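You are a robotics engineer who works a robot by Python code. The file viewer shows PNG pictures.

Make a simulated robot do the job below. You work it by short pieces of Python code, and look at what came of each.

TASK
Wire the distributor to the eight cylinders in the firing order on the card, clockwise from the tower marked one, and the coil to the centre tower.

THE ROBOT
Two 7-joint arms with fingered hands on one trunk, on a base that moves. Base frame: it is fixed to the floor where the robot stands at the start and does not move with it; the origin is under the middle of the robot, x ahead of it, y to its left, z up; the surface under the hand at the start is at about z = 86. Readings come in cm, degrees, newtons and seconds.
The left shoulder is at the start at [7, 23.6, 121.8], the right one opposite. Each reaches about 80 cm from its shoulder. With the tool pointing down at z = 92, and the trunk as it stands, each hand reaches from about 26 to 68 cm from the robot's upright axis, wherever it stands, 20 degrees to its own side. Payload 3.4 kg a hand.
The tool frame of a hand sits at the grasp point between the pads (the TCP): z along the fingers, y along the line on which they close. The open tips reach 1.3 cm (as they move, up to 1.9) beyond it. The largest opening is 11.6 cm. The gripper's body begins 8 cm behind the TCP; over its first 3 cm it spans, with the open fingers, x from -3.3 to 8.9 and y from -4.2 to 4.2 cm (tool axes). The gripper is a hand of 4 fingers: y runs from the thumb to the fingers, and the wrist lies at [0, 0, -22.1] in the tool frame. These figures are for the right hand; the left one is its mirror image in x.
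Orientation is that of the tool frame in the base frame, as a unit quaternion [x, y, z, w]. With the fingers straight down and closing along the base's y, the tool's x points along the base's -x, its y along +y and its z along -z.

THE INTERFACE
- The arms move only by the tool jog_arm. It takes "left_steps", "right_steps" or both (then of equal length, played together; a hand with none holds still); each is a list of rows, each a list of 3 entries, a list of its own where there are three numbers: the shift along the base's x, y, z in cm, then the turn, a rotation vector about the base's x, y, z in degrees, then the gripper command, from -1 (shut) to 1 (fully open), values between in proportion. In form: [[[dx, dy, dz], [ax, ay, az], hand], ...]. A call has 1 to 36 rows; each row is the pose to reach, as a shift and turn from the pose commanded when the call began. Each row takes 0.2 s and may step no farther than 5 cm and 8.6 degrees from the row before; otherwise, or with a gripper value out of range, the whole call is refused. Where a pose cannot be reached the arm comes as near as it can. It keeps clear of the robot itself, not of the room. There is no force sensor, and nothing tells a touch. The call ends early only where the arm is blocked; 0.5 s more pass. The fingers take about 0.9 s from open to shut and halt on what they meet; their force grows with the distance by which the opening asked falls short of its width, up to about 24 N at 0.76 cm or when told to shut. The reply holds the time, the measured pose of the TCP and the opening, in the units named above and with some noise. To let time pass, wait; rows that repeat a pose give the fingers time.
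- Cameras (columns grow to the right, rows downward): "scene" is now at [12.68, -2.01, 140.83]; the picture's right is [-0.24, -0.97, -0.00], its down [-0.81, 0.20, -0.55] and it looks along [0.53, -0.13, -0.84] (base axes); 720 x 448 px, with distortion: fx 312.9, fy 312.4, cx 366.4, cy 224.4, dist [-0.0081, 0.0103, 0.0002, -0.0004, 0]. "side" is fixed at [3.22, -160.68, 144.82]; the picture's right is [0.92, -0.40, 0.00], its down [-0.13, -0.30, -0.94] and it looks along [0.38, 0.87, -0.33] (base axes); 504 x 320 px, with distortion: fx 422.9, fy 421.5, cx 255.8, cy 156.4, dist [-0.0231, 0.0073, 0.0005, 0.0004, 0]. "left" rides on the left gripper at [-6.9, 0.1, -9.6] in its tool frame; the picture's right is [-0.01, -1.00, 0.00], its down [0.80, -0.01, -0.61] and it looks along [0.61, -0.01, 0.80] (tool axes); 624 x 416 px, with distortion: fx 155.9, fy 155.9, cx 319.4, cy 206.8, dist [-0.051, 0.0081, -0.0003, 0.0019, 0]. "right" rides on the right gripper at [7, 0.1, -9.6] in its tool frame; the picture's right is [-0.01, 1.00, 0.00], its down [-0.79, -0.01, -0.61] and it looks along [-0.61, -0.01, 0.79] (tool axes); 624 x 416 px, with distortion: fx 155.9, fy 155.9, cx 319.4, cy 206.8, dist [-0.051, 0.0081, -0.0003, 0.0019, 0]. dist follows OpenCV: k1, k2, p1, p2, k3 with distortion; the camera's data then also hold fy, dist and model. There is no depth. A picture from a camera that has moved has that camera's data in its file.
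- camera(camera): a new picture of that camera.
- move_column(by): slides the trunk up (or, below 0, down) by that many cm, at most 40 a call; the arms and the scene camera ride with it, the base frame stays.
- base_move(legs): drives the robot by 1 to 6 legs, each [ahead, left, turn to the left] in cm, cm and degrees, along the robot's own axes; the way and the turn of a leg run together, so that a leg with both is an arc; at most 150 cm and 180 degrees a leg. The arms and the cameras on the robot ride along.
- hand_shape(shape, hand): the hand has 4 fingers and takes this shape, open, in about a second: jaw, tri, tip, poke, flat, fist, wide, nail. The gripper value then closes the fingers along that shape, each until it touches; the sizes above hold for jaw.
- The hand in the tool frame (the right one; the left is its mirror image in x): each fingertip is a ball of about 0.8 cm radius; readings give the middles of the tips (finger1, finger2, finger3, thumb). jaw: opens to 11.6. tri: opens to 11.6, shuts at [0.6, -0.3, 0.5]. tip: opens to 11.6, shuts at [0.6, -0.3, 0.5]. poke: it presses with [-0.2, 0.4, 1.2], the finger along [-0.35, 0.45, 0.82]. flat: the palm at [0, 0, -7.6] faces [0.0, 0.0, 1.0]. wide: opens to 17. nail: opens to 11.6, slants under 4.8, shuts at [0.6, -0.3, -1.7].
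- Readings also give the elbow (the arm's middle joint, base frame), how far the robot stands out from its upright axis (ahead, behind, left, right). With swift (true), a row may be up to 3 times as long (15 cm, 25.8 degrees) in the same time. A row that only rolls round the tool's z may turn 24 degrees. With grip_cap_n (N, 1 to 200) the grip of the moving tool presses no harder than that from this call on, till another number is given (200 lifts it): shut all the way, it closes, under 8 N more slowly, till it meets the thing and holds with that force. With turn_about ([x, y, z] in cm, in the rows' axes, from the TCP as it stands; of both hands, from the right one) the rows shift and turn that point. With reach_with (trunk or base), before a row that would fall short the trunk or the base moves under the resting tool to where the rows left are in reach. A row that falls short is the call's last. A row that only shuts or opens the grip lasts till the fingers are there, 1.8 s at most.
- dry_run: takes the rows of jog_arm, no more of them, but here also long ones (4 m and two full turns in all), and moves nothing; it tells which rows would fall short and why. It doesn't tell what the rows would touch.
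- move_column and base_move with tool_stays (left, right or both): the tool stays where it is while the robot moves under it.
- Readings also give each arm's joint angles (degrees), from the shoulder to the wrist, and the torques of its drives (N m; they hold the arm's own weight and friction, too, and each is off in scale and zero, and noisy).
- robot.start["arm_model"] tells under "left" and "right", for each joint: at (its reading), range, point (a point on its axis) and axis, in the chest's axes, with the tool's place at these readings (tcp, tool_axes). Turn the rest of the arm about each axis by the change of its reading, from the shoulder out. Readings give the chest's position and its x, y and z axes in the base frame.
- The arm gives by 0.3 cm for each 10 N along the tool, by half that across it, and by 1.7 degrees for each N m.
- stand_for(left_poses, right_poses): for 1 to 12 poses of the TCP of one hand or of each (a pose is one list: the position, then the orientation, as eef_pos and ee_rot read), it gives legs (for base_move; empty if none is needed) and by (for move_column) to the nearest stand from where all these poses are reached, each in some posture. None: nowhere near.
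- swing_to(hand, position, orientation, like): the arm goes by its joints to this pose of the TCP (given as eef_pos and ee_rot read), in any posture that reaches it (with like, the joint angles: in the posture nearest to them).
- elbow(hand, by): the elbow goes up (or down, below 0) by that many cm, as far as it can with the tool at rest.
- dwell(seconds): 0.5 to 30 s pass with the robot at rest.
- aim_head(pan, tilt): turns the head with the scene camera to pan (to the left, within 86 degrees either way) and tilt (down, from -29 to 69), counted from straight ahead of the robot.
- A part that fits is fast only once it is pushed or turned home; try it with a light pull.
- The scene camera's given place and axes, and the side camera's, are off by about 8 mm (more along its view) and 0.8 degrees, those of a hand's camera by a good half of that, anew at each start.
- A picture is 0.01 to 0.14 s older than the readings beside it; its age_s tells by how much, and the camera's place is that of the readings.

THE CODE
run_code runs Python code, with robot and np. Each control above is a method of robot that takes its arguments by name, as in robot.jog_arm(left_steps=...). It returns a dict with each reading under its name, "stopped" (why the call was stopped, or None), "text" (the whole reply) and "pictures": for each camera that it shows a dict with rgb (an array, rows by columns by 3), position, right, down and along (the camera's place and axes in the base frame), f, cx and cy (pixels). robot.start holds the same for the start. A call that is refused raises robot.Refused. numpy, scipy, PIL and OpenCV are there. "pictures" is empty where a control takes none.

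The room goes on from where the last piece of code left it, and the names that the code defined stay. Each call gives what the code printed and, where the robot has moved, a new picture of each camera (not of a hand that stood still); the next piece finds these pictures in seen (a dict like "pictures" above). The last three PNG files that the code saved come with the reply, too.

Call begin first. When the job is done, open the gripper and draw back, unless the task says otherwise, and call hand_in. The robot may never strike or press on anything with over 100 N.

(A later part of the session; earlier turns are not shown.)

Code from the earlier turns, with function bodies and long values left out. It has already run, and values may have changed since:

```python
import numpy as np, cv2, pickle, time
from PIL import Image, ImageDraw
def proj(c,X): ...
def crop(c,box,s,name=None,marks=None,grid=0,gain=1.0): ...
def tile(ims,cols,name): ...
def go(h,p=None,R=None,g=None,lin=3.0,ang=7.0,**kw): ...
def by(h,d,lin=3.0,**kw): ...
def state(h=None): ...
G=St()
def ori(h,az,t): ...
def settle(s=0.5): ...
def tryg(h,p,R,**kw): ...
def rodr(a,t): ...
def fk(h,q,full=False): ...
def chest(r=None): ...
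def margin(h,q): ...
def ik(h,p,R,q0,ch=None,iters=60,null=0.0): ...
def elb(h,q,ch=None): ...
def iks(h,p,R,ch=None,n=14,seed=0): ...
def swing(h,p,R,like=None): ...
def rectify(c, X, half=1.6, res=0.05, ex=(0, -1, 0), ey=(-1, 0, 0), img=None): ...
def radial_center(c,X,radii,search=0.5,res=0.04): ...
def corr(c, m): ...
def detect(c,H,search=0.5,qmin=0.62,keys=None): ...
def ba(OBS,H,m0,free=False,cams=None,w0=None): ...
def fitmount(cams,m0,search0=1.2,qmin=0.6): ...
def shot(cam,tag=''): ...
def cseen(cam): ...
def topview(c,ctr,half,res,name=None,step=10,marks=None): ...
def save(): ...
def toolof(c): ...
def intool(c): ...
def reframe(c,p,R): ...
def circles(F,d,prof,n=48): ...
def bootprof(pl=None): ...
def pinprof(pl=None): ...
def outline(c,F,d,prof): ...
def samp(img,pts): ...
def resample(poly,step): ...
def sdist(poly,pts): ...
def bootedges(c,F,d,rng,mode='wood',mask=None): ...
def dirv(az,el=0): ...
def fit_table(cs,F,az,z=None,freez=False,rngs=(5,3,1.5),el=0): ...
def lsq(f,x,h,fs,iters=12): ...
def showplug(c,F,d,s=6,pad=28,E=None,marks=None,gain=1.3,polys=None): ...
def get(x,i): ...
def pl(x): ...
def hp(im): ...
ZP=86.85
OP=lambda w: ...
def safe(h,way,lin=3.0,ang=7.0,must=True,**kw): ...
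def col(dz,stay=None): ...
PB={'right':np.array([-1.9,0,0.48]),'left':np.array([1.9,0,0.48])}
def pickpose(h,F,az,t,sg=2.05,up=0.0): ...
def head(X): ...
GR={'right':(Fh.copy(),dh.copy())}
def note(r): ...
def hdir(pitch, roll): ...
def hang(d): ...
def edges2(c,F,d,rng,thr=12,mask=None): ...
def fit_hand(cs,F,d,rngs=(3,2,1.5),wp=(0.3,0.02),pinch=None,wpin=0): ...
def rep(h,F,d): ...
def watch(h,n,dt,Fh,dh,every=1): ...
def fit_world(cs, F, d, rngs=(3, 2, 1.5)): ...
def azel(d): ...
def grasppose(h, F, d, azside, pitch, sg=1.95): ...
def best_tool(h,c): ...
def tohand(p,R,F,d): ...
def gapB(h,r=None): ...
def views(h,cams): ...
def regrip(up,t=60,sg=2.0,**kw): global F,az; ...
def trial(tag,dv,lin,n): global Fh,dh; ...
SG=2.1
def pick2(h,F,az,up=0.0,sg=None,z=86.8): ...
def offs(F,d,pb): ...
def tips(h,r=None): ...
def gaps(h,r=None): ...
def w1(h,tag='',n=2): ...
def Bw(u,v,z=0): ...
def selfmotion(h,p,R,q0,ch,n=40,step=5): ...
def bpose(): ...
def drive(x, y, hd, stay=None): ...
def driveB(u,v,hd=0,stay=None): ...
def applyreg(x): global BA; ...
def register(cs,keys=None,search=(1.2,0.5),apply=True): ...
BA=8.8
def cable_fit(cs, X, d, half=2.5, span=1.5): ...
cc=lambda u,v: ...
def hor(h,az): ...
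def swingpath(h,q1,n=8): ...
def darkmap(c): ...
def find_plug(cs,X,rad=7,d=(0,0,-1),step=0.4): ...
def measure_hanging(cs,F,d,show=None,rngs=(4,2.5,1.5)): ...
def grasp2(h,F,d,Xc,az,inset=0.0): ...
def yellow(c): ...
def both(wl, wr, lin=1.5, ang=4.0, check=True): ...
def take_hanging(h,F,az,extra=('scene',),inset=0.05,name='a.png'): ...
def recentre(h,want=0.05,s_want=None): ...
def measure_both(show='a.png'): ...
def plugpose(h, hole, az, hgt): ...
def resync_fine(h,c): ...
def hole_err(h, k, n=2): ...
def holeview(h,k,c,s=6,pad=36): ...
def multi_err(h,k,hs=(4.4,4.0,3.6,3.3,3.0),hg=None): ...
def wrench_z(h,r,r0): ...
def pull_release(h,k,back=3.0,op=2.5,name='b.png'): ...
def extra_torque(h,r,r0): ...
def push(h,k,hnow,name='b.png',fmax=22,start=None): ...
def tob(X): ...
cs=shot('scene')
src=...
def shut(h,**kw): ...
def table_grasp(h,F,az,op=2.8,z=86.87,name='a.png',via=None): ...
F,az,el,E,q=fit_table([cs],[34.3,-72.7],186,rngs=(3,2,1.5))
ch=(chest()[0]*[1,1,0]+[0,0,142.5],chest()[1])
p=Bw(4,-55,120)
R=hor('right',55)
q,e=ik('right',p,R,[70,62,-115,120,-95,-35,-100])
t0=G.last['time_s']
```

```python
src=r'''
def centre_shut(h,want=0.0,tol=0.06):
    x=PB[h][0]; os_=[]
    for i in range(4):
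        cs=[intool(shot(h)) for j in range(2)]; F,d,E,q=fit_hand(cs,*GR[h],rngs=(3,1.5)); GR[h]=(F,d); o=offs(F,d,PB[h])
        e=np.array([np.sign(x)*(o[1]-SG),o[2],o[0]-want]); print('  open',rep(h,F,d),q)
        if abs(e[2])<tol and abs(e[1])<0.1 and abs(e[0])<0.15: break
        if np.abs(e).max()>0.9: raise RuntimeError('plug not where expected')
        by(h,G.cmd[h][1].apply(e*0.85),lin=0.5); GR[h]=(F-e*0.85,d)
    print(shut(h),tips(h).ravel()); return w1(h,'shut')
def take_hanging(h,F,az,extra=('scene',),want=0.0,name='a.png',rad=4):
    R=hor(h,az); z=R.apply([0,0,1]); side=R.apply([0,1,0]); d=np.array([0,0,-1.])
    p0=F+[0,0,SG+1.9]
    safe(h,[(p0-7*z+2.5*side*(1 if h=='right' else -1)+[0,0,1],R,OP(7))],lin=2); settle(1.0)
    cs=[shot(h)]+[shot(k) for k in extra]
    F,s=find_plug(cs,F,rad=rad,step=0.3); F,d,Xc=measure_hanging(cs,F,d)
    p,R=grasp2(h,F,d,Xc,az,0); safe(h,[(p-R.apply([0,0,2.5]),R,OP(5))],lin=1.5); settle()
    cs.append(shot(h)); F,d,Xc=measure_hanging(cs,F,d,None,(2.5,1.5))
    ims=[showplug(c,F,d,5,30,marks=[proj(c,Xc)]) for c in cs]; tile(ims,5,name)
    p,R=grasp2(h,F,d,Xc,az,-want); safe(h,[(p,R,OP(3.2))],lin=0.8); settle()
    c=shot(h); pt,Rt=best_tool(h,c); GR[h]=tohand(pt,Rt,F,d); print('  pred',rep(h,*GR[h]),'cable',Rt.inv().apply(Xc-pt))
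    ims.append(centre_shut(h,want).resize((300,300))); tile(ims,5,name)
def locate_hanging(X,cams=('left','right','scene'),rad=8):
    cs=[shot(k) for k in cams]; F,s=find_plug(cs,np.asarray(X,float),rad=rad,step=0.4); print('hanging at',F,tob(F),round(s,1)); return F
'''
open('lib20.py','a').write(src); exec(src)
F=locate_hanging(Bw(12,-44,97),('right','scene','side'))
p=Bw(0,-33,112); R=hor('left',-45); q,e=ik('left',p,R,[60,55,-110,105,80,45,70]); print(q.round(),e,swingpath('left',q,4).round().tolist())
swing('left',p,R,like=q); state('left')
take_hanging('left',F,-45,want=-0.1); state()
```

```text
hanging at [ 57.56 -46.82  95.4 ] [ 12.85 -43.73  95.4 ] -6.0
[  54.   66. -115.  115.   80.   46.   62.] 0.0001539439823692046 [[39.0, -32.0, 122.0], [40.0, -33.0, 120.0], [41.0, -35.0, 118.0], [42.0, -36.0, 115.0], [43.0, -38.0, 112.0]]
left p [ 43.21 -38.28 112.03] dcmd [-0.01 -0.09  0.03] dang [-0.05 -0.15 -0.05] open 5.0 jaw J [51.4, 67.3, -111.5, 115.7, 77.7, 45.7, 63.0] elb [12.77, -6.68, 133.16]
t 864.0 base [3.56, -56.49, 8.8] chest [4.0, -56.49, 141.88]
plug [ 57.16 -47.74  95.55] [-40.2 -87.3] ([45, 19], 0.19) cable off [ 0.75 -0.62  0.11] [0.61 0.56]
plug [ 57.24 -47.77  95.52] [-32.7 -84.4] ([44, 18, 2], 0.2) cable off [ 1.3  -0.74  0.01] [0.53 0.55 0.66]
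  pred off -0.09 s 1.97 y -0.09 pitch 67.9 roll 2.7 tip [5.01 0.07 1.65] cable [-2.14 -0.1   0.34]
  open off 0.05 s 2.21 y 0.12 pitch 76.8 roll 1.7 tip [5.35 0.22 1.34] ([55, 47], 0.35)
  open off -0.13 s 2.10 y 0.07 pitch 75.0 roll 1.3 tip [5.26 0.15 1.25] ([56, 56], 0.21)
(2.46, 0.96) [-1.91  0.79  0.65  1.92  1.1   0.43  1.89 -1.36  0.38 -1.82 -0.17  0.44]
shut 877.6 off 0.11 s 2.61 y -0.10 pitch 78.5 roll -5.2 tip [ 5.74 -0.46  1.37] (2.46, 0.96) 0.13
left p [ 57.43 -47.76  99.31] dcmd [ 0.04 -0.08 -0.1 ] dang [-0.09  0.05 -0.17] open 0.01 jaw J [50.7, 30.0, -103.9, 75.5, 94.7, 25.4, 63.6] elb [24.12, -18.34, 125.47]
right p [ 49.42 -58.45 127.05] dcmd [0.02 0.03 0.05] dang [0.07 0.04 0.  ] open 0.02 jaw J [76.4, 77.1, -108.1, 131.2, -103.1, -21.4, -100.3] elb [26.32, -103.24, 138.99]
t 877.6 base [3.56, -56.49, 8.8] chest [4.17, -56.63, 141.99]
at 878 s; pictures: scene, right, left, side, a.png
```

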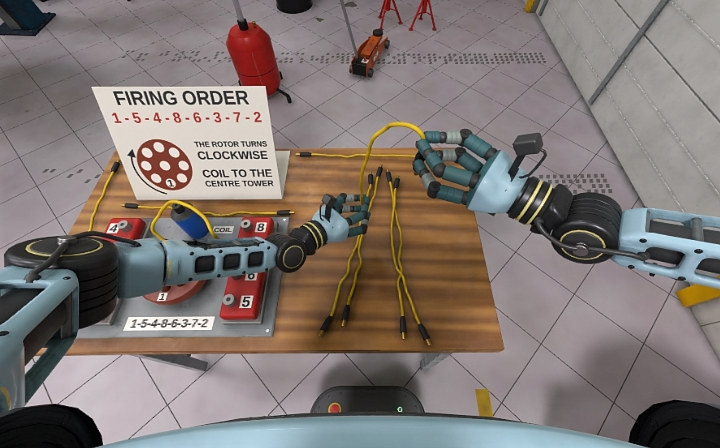

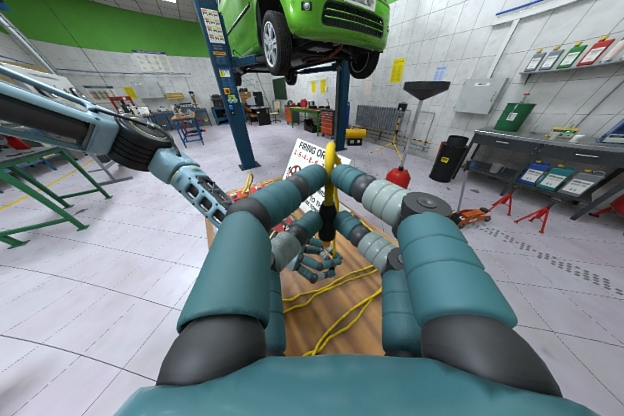

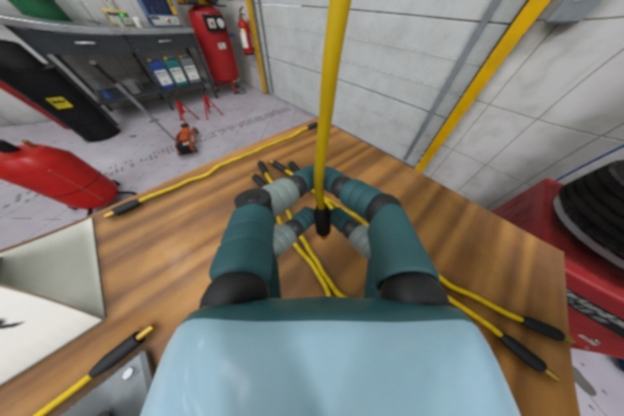

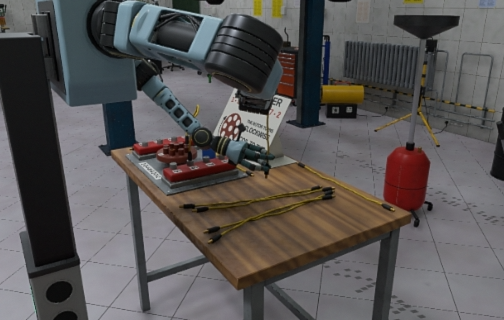

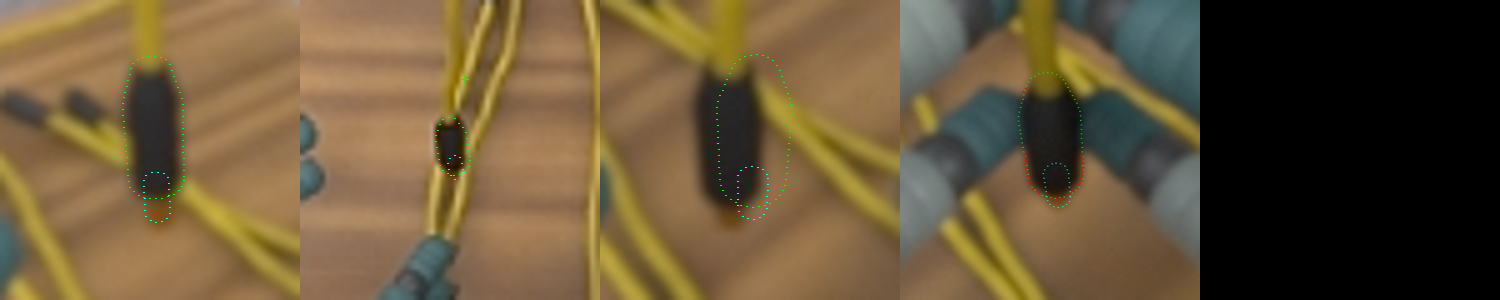

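```python
src=r'''
def wait_still(h,X,tmax=12):
    prev=None
    for i in range(int(tmax/0.7)):
        c=shot(h); u=proj(c,X).round().astype(int); D=darkmap(c)[max(0,u[1]-22):u[1]+22,max(0,u[0]-16):u[0]+16]
        if prev is not None and np.abs(D-prev).sum()/max(D.sum(),1)<0.075: n+=1
        else: n=0
        if n>=2: break
        prev=D; settle(0.6)
    if i>2: print('  waited',i)
    return c
def measure_hanging(cs,F,d,show=None,rngs=(4,2.5,1.5)):
    F,d,E,q=fit_world(cs,F,d,rngs); X0=F-(SG+3.8)*d
    Xc,dc,s=cable_fit([c for c in cs if c['cam']!='scene'] if sum(c['cam']!='scene' for c in cs)>1 else cs,X0,d,half=1.3,span=0.4)
    Xc=Xc+dc*((X0-Xc)@dc); e=Xc-X0; n=np.linalg.norm(e)
    print('  plug',F,np.round(azel(d),1),q,'cable off',e,s)
    if n>0.35: Xc=X0+e*(0.35/n if n<0.6 else 0)
    return F,d,Xc
def take_hanging(h,F,az,extra=('scene',),want=0.0,name='a.png',rad=4):
    R=hor(h,az); z=R.apply([0,0,1]); side=R.apply([0,1,0]); d=np.array([0,0,-1.])
    p0=F+[0,0,SG+1.9]
    safe(h,[(p0-5*z+4*side*(1 if h=='right' else -1)+[0,0,-1],R,OP(10))],lin=2)
    cs=[wait_still(h,F+[0,0,2])]+[shot(k) for k in extra]
    F,s=find_plug(cs,F,rad=rad,step=0.3); F,d,Xc=measure_hanging(cs,F,d)
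    p,R=grasp2(h,F,d,F+[0,0,SG+3.8]-d*[SG,SG,0],az,0); safe(h,[(p-R.apply([0,0,2.0]),R,OP(6))],lin=1.5)
    cs.append(wait_still(h,F+[0,0,2])); F,d,Xc=measure_hanging(cs,F,d,None,(3.5,2.5,1.5))
    ims=[showplug(c,F,d,5,30,marks=[proj(c,Xc)]) for c in cs]; tile(ims,5,name)
    if d[2]>-0.96: raise RuntimeError('plug not hanging straight')
    p,R=grasp2(h,F,d,Xc,az,-want); safe(h,[(p,R,OP(3.2))],lin=0.8); settle()
    c=shot(h); pt,Rt=best_tool(h,c); GR[h]=tohand(pt,Rt,F,d); print('  pred',rep(h,*GR[h]),'cable',Rt.inv().apply(Xc-pt))
    ims.append(centre_shut(h,want).resize((300,300))); tile(ims,5,name)
    g=gaps(h)
    if not(2.2<g[0]<2.7 and 1.45<g[1]<2.15): raise RuntimeError('grip not as expected')
'''
open('lib20.py','a').write(src); exec(src)
go('left',g=OP(6)); p,R=G.cmd['left']; go('left',p-R.apply([0,0,4]),lin=1.5); go('left',None,hor('left',-45))
take_hanging('left',np.array([57.3,-47.5,95.5]),-45,want=-0.1); state('left')
```

```text
waited 4
  plug [ 57.22 -47.49  95.19] [-21.6 -87.6] ([55, 16], 0.19) cable off [ 0.32 -0.33  0.15] [0.63 0.64]
  plug [ 57.46 -47.54  95.  ] [136.3 -87.5] ([53, 17, 59], 0.22) cable off [-0.18 -0.   -0.  ] [0.67 0.74]
  pred off -0.11 s 2.09 y -0.01 pitch 92.0 roll -1.4 tip [ 5.33 -0.1   0.25] cable [-1.91 -0.02  0.36]
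  open off -0.80 s 1.85 y -0.03 pitch 88.0 roll -1.1 tip [ 5.12 -0.09 -0.21] ([54, 69], 0.19)
  open off -0.16 s 2.03 y 0.01 pitch 88.2 roll -1.1 tip [ 5.28 -0.06  0.43] ([62, 63], 0.22)
  open off 0.13 s 2.11 y -0.04 pitch 89.1 roll -1.2 tip [ 5.35 -0.11  0.67] ([58, 57], 0.19)
  open off 0.12 s 2.14 y -0.07 pitch 88.8 roll -1.4 tip [ 5.39 -0.15  0.67] ([62, 60], 0.05)
(2.39, 1.76) [-1.85  0.8   0.42  1.89  1.16  0.44  1.9  -1.23  0.47 -1.91 -0.96  0.52]
shut 895.8 off -0.19 s 2.25 y -0.18 pitch 97.5 roll 1.6 tip [ 5.44 -0.08 -0.18] (2.39, 1.76) 0.05
left p [ 56.84 -47.33  99.17] dcmd [-0.07  0.04 -0.06] dang [-0.09  0.28 -0.39] open 0.26 jaw J [44.9, 22.4, -107.1, 59.0, 76.3, 48.0, 78.4] elb [23.76, -21.6, 123.03]
t 895.8 base [3.56, -56.49, 8.8] chest [4.09, -56.48, 141.95]
at 896 s; pictures: scene, left, side, a.png
```

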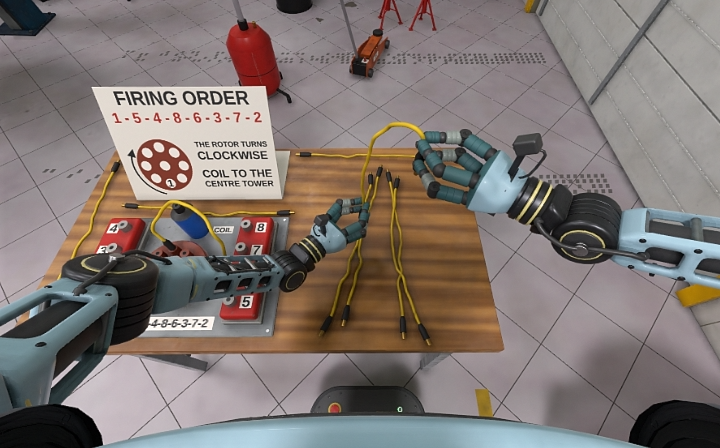

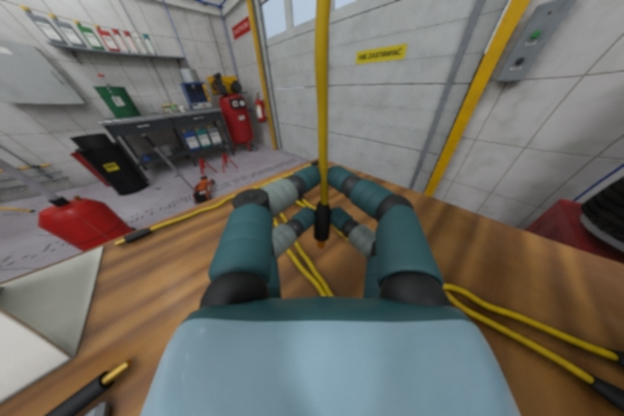

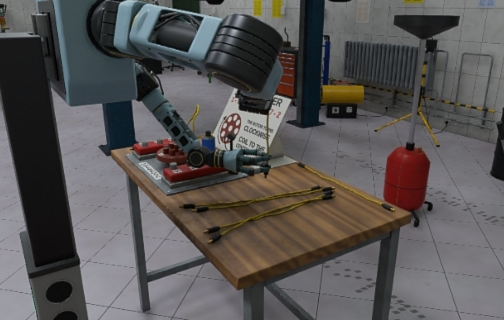

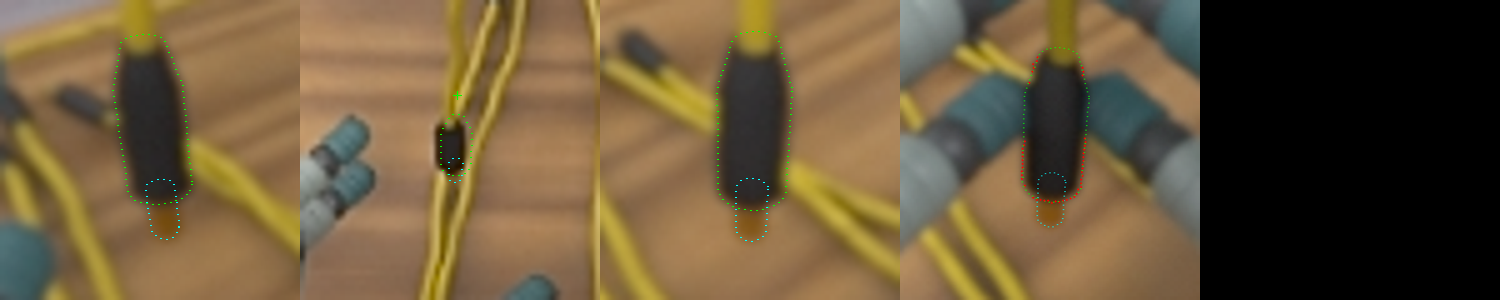

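```python
h='left'
go(h,g=OP(3.2)); F,d=GR[h]
def series(h,n,dt=0.0):
    out=[]; F,d=GR[h]
    for i in range(n):
        if dt: settle(dt)
        c=shot(h); F,d,E,q=fit_hand([intool(c)],F,d,rngs=(4,2,1.5)); out.append([*offs(F,d,PB[h]),*hang(d)])
    GR[h]=(F,d); return np.array(out)
t0=G.last['time_s']
for j in range(5):
    s=series(h,6,0.5); print(round(G.last['time_s']-t0,1),s[:,0],s[:,2],s[:,3].mean().round(1))
```

```text
3.9 [-0.38 -0.16 -0.28 -0.26 -0.25 -0.26] [-0.03  0.01  0.01  0.01  0.01  0.01] 88.9
7.0 [-0.27 -0.24 -0.26 -0.28 -0.28 -0.26] [0.01 0.01 0.01 0.01 0.01 0.01] 88.5
10.0 [-0.28 -0.27 -0.26 -0.26 -0.23 -0.26] [0.01 0.01 0.01 0.01 0.01 0.01] 89.0
13.1 [-0.26 -0.23 -0.28 -0.29 -0.29 -0.3 ] [0.01 0.01 0.01 0.01 0.01 0.01] 88.4
16.1 [-0.26 -0.13 -0.25 -0.27 -0.26 -0.3 ] [0.01 0.01 0.01 0.01 0.01 0.01] 89.0
at 913 s; pictures: scene, right, left, side
```

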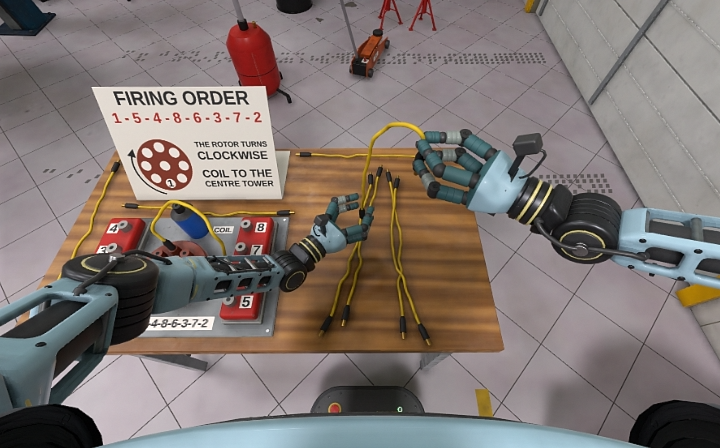

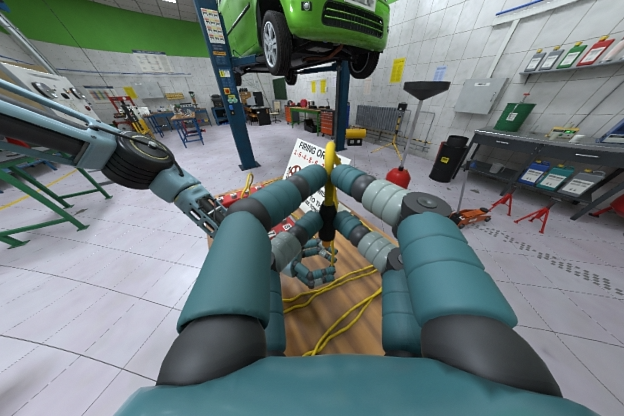

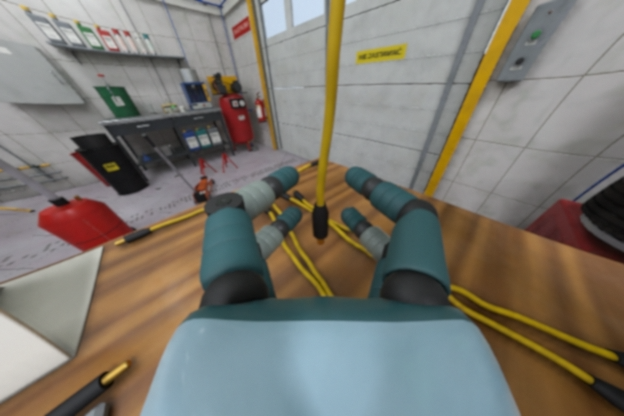

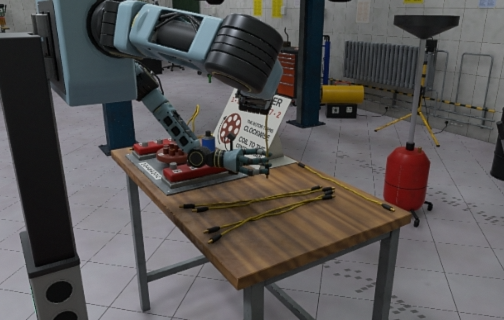

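```python
src=r'''
WANT={'left':-0.14,'right':0.02}
def centre_shut(h,want=None,tol=0.06):
    x=PB[h][0]; want=WANT[h]
    for i in range(4):
        settle(1.6); o=[]; F,d=GR[h]
        for j in range(3):
            F,d,E,q=fit_hand([intool(shot(h))],F,d,rngs=(4,2,1.5)); o.append(offs(F,d,PB[h]))
            if j<2: settle(0.5)
        o=np.array(o); sp=np.ptp(o[:,0]); o=np.median(o,0); GR[h]=(F,d)
        e=np.array([np.sign(x)*(o[1]-SG),o[2],o[0]-want]); print('  open',o,'spread %.2f'%sp,np.round(hang(d),1),q)
        if abs(e[2])<tol and abs(e[1])<0.12 and abs(e[0])<0.12: break
        if np.abs(e).max()>1.0: raise RuntimeError('plug not where expected')
        if i<3: by(h,G.cmd[h][1].apply(e*0.9),lin=0.2); GR[h]=(F-e*0.9,d)
    print(shut(h),tips(h).ravel()); return w1(h,'shut')
'''
open('lib20.py','a').write(src); exec(src)
im=centre_shut('left')
both([(Bw(6,-41,112),hor('left',-50)),(Bw(4,-42,126),hor('left',-55))],[(Bw(4,-58,118),hor('right',55)),(Bw(2,-54,102),hor('right',50))],lin=1.5); settle(); state(); tile([im,w1('left'),w1('right')],3,'a.png')
```

```text
open [-0.22  2.12  0.01] spread 0.05 [90.1 -1.3] ([63], 0.02)
  open [-0.17  2.09 -0.02] spread 0.04 [88.3 -1. ] ([63], 0.08)
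(2.42, 1.91) [-1.91  1.1   0.56  1.92  1.21  0.38  1.88 -1.21  0.35 -1.84 -0.81  0.56]
shut 921.7 off 0.23 s 2.23 y -0.09 pitch 95.3 roll -2.0 tip [ 5.48 -0.22  0.37] (2.42, 1.91) 0.05
left p [ 48.53 -46.46 126.07] dcmd [-0.02  0.01  0.07] dang [-0.18 -0.01  0.07] open 0.17 jaw J [64.7, 64.9, -96.9, 128.4, 102.5, 20.7, 51.6] elb [16.04, -7.09, 135.66]
right p [ 48.36 -58.47 101.99] dcmd [-0.05  0.16 -0.01] dang [-0.27  0.31 -0.12] open 0.01 jaw J [46.8, 46.4, -114.5, 87.5, -108.7, -53.1, -105.6] elb [30.87, -94.44, 127.09]
t 927.4 base [3.56, -56.49, 8.8] chest [3.99, -56.53, 141.97]
 927.4 off 0.40 s 2.32 y -0.09 pitch 97.0 roll -0.8 tip [ 5.59 -0.15  0.44] (2.42, 1.91) 0.07
 927.4 off 1.80 s 2.00 y 0.26 pitch -120.6 roll 4.7 tip [-5.69  0.53  0.33] (2.42, 1.89) 0.26
at 928 s; pictures: scene, right, left, side, a.png
```

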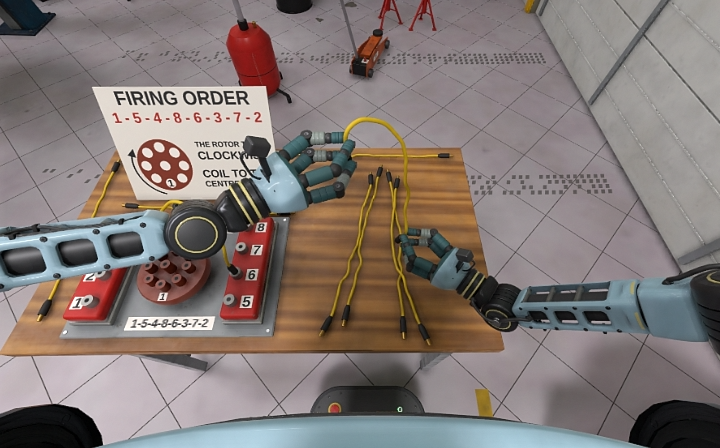

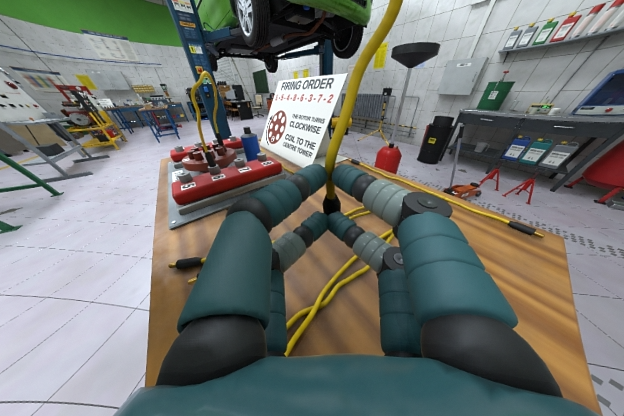

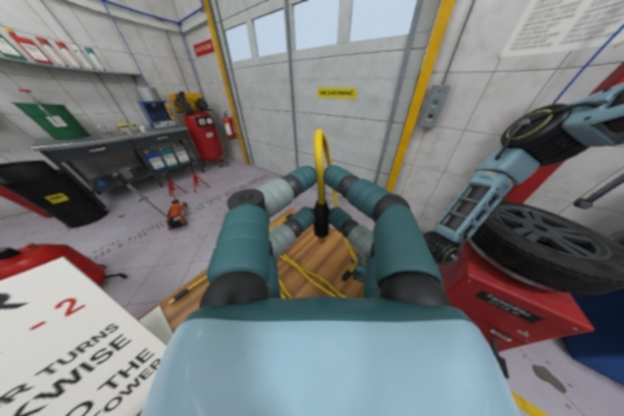

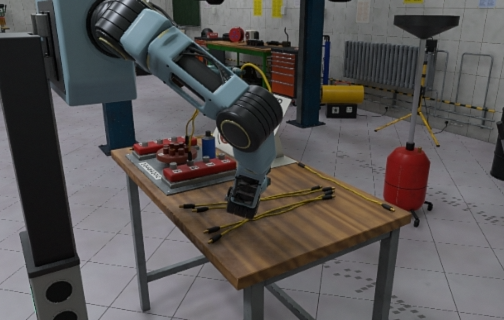

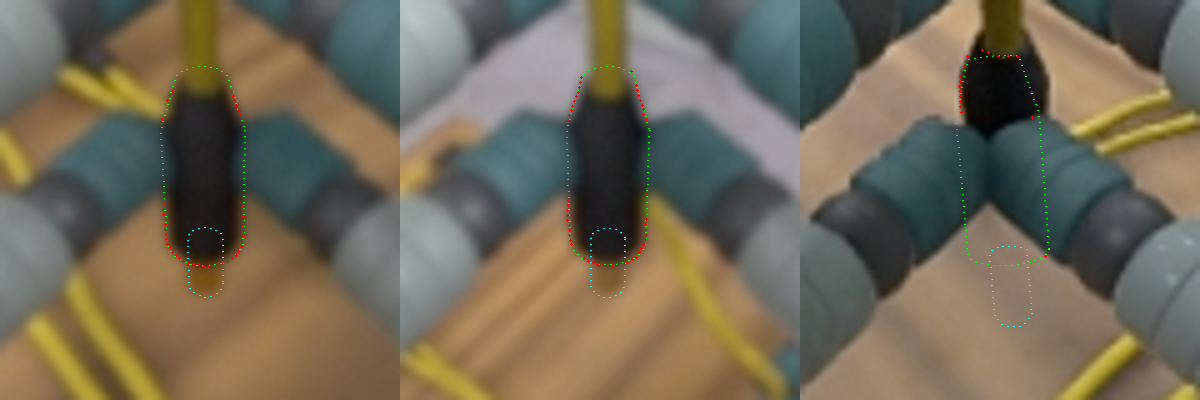

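```python
both([(Bw(2,-40,126),hor('left',-45))],[(Bw(9,-49,101),hor('right',40))],lin=1.0); settle(); state('left')
go('right',g=OP(7)); p,R=G.cmd['right']; safe('right',[(p-R.apply([0,0,9]),None,None),(Bw(0,-62,108),None,None)],lin=2)
p=Bw(0,-62,108); R=hor('right',40); q,e=ik('right',p,R,[45,60,-105,100,70,50,80]); print(q.round(),e,swingpath('right',q,6).round().tolist())
swing('right',p,R,like=q); state('right'); settle(1)
F=locate_hanging(Bw(10,-48,96),('right','scene','left'),6); v=tob(F)-tob(G.cmd['left'][0]); print('loop dir',np.degrees(np.arctan2(v[1],v[0])),np.hypot(*v[:2])); w1('left').save('a.png')
```

```text
left p [ 46.39 -44.76 125.97] dcmd [ 0.12  0.04 -0.03] dang [-0.16  0.31 -0.16] open 0.17 jaw J [63.3, 68.3, -100.9, 137.5, 121.2, 33.4, 29.2] elb [14.03, -6.38, 135.73]
t 931.7 base [3.56, -56.49, 8.8] chest [3.98, -56.5, 142.03]
[  41.   67. -105.  106.   73.   52.   69.] 0.006083896369607468 [[47.0, -67.0, 108.0], [48.0, -71.0, 99.0], [43.0, -72.0, 92.0], [37.0, -69.0, 92.0], [35.0, -65.0, 96.0], [40.0, -63.0, 103.0], [48.0, -67.0, 108.0]]
right p [ 47.71 -66.83 107.87] dcmd [ 0.05  0.01 -0.13] dang [ 0.07  0.03 -0.09] open 6.94 jaw J [36.8, 67.5, -101.0, 106.8, 71.5, 50.4, 68.6] elb [25.08, -101.91, 131.28]
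t 939.2 base [3.56, -56.49, 8.8] chest [4.02, -56.62, 142.18]
hanging at [ 61.4  -55.08 102.  ] [ 15.38 -52.48 102.  ] -19.0
loop dir -42.99947546751825 18.292800100134965
 940.3 off 0.16 s 2.20 y -0.10 pitch 92.8 roll -0.1 tip [ 5.46 -0.11  0.46] (2.42, 1.91) 0.05
at 941 s; pictures: scene, right, left, side, a.png
```

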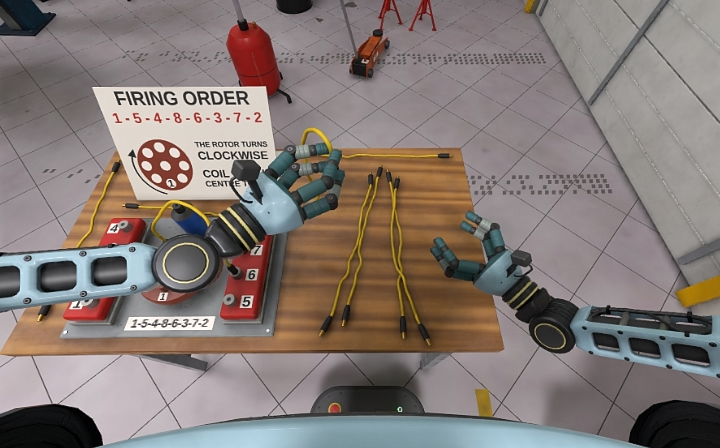

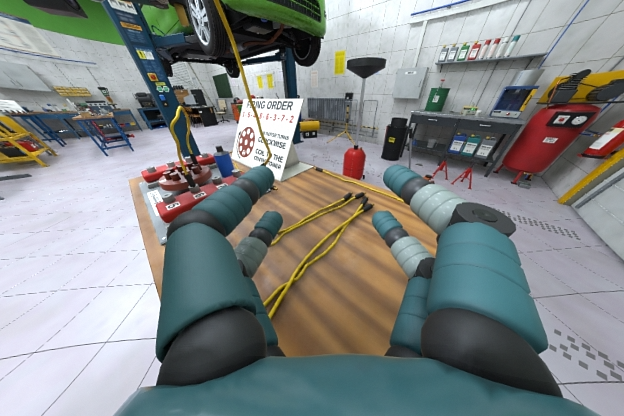

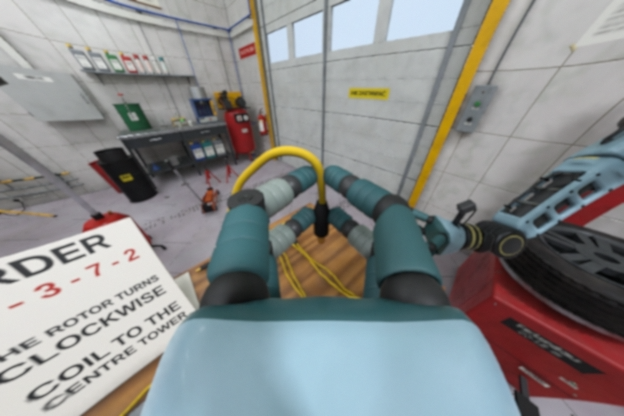

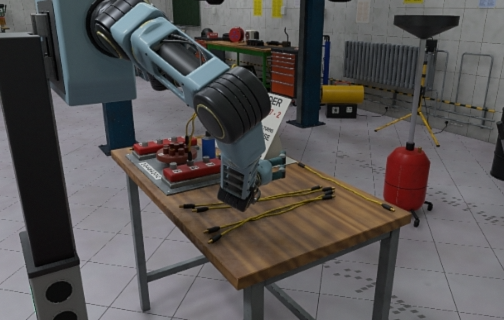

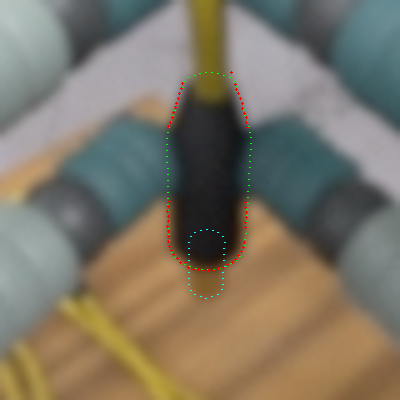

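```python
safe('right',[(Bw(2,-56,104),hor('right',55),OP(10))],lin=2); settle(1)
F=locate_hanging(Bw(14,-36,96),('right','side'),8); v=tob(F)-tob(G.cmd['left'][0]); print('loop dir',np.degrees(np.arctan2(v[1],v[0])),np.hypot(*v[:2]))
cs=[shot('right'),shot('side'),shot('scene')]
tile([crop(c,(*(proj(c,F).round()-[40,60]),*(proj(c,F).round()+[40,20])),6,marks=[proj(c,F)]) for c in cs],3,'a.png')
```

```text
hanging at [ 50.72 -31.01  88.  ] [  8.5  -27.05  88.  ] -5.0
loop dir 63.32576175798629 14.488045231185922
at 949 s; pictures: scene, right, side, a.png
```

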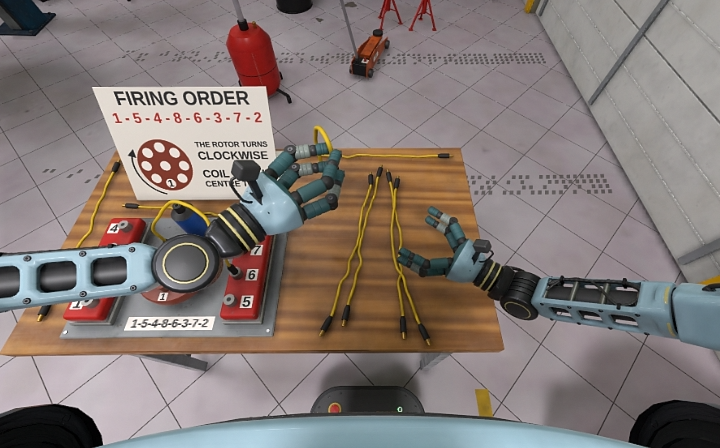

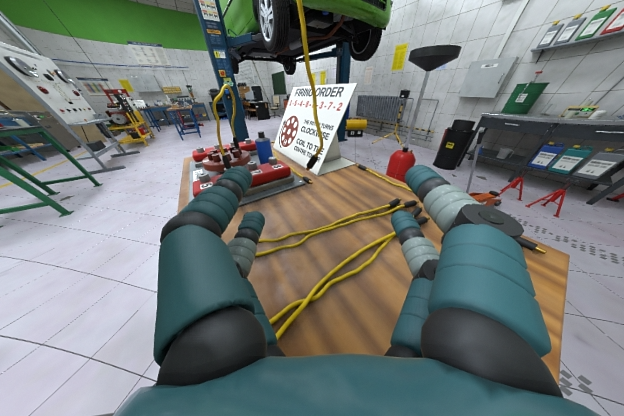

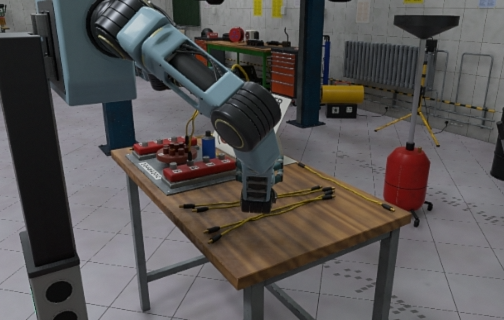

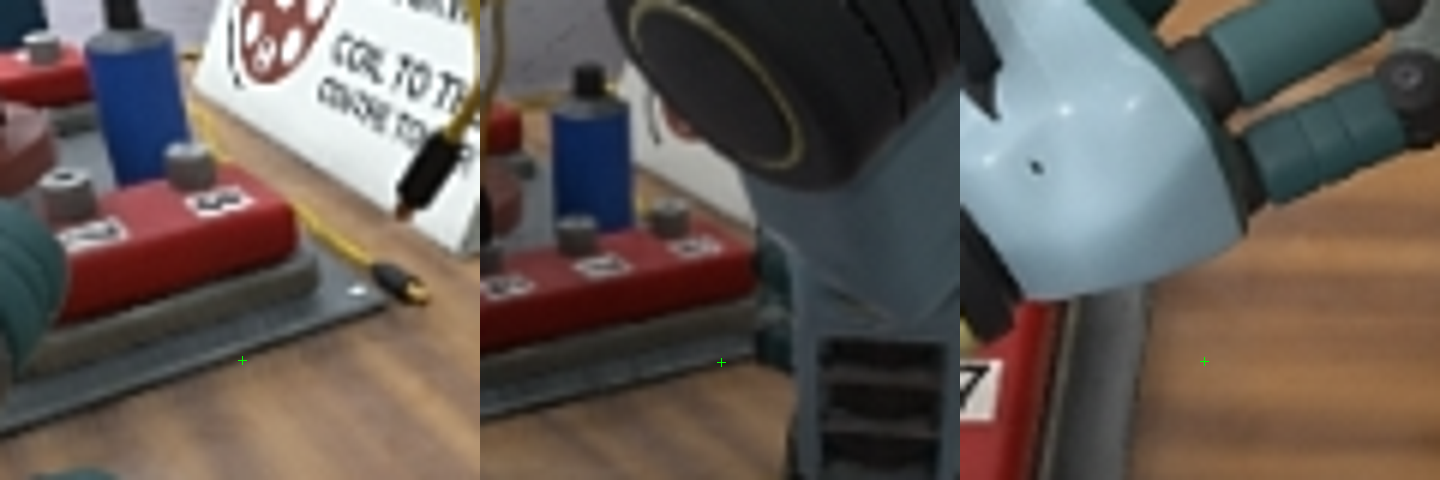

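```python
c1=cs[0]
safe('right',[(Bw(4,-47,101),hor('right',30),OP(10))],lin=2); settle(1.5); c2=shot('right')
src=r'''
def find_plug_any(cs,X,rad=6,step=0.5):
    best=None
    for d in [np.array([0,0,-1.])]+[dirv(a,-60) for a in range(0,360,45)]:
        F,s=find_plug(cs,np.asarray(X,float),rad,d,step)
        if best is None or s>best[2]: best=(F,d,s)
    return best
'''
open('lib20.py','a').write(src); exec(src)
F,d,s=find_plug_any([c1,c2],Bw(12,-37,97),7); print(F,tob(F),azel(d),s)
F,d,Xc=measure_hanging([c1,c2],F,d)
tile([showplug(c,F,d,6,45,marks=[proj(c,Xc)]) for c in (c1,c2)],2,'a.png')
```

```text
[ 58.19 -34.3   95.  ] [ 15.39 -31.45  95.  ] (135.0, -59.99999999999999) -1.5426195859909058
  plug [ 58.05 -34.37  95.7 ] [125.8 -52.7] ([31, 49], 0.25) cable off [-1.   -0.71 -0.12] [0.26 0.62]
at 955 s; pictures: scene, right, left, side, a.png
```

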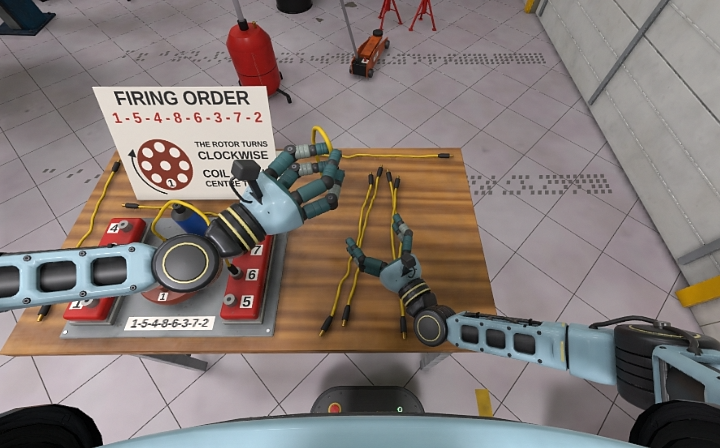

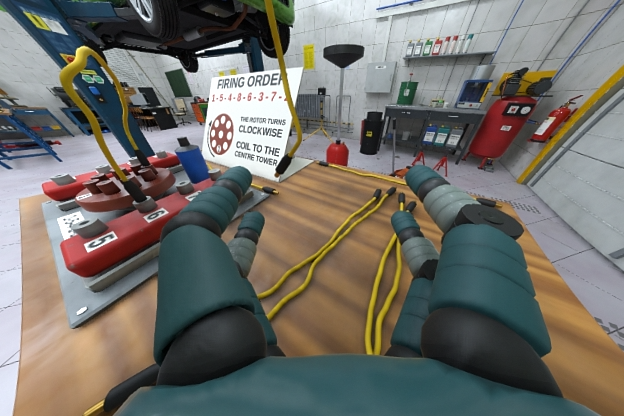

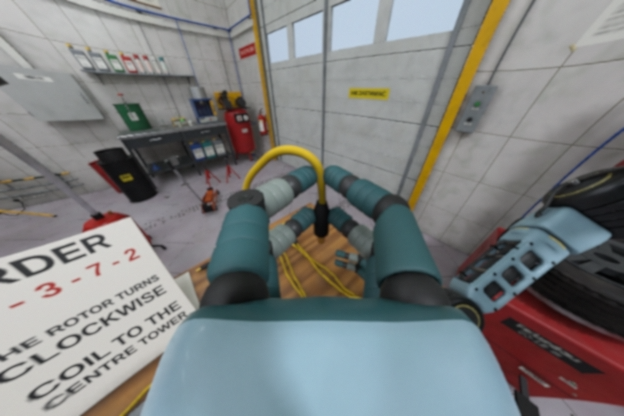

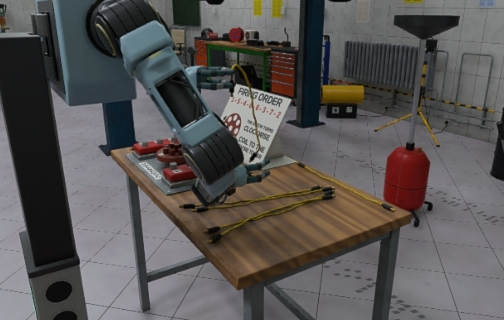

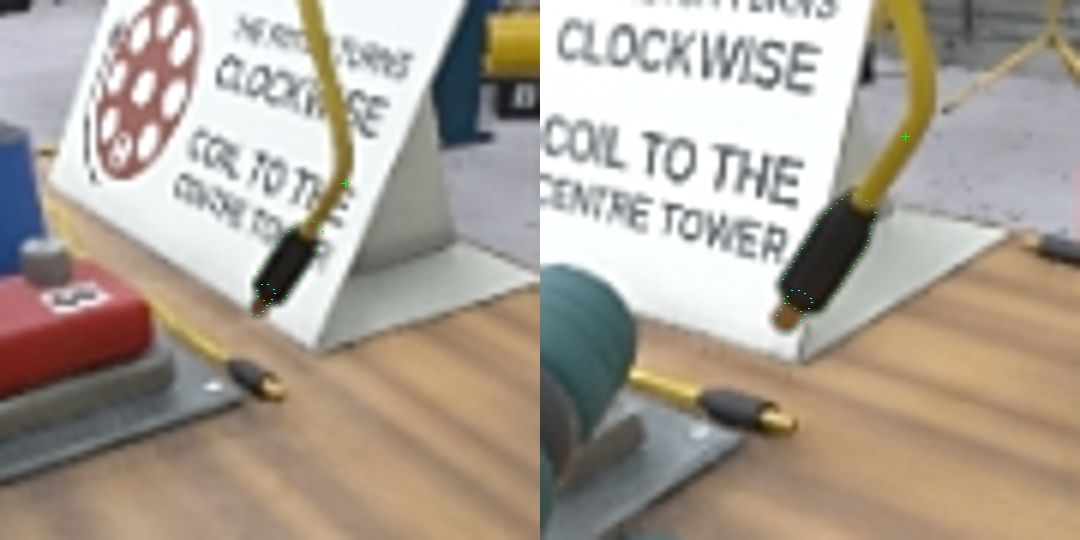

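```python
import time
cs={k:shot(k) for k in ['scene','side','left','right']}
ims=[Image.fromarray(cs[k]['rgb']) for k in cs]; tile(ims,2,'a.png'); state(); print(gaps('left'))
```

```text
left p [ 46.18 -44.87 126.  ] dcmd [-0.09 -0.07  0.  ] dang [-0.13 -0.13  0.02] open 0.17 jaw J [64.6, 68.1, -102.3, 137.5, 120.6, 34.0, 29.7] elb [14.59, -6.43, 135.98]
right p [ 49.36 -51.46 100.99] dcmd [ 0.04 -0.05 -0.01] dang [-0.16  0.2   0.12] open 9.95 jaw J [23.5, 31.5, -87.2, 84.8, 88.1, 49.7, 43.7] elb [26.13, -89.1, 119.05]
t 955.3 base [3.56, -56.49, 8.8] chest [4.0, -56.56, 142.08]
(2.42, 1.91)
at 955 s; pictures: a.png
```

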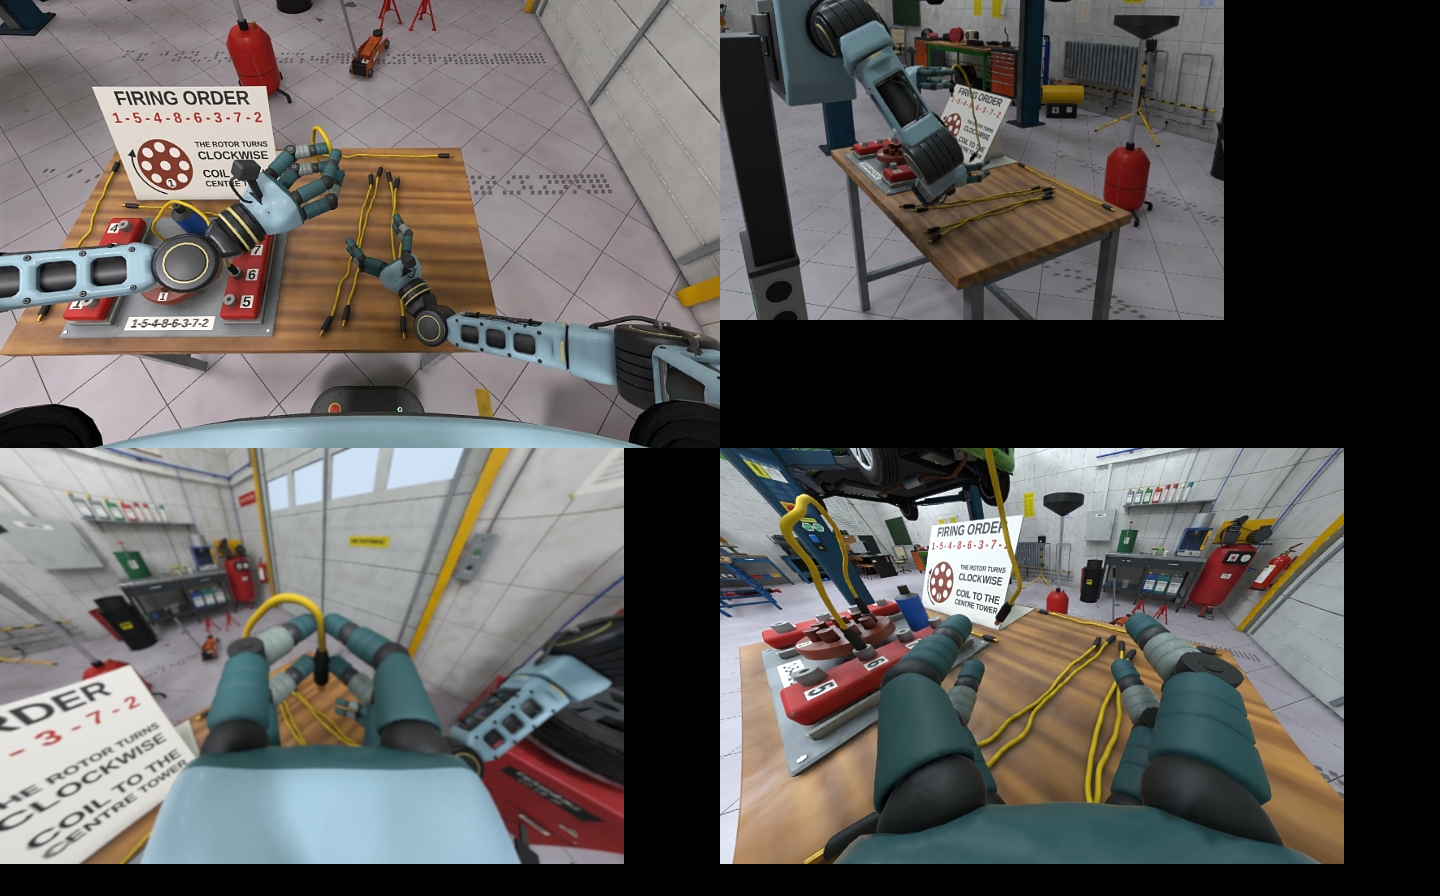

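```python
print(F,d,Xc)
pL0=G.cmd['left'][0].copy()
safe('right',[(Bw(2,-54,103),hor('right',30),None)],lin=2)
safe('left',[(Bw(0,-47,129),None,None)],lin=1.0)
settle(2.5)
dp=G.cmd['left'][0]-pL0
F1=F+dp
cs=[shot('right'),shot('scene'),shot('side'),shot('left')]
tile([showplug(c,F1,d,5,40) for c in cs],4,'b.png')
state()
```

```text
[ 58.05 -34.37  95.7 ] [-0.36  0.49 -0.8 ] [ 60.15 -37.27 100.39]
left p [ 45.39 -52.07 128.92] dcmd [ 0.03 -0.05 -0.08] dang [-0.05 -0.15 -0.05] open 0.17 jaw J [68.9, 52.8, -103.2, 140.5, 140.4, 47.2, 11.5] elb [21.05, -9.89, 134.89]
right p [ 48.38 -58.68 102.98] dcmd [-0.03 -0.05 -0.02] dang [-0.23  0.18  0.2 ] open 9.95 jaw J [22.9, 46.0, -88.5, 96.0, 85.6, 51.5, 47.8] elb [25.3, -95.39, 123.29]
t 961.5 base [3.56, -56.49, 8.8] chest [4.04, -56.56, 142.28]
at 962 s; pictures: scene, right, left, side, b.png
```

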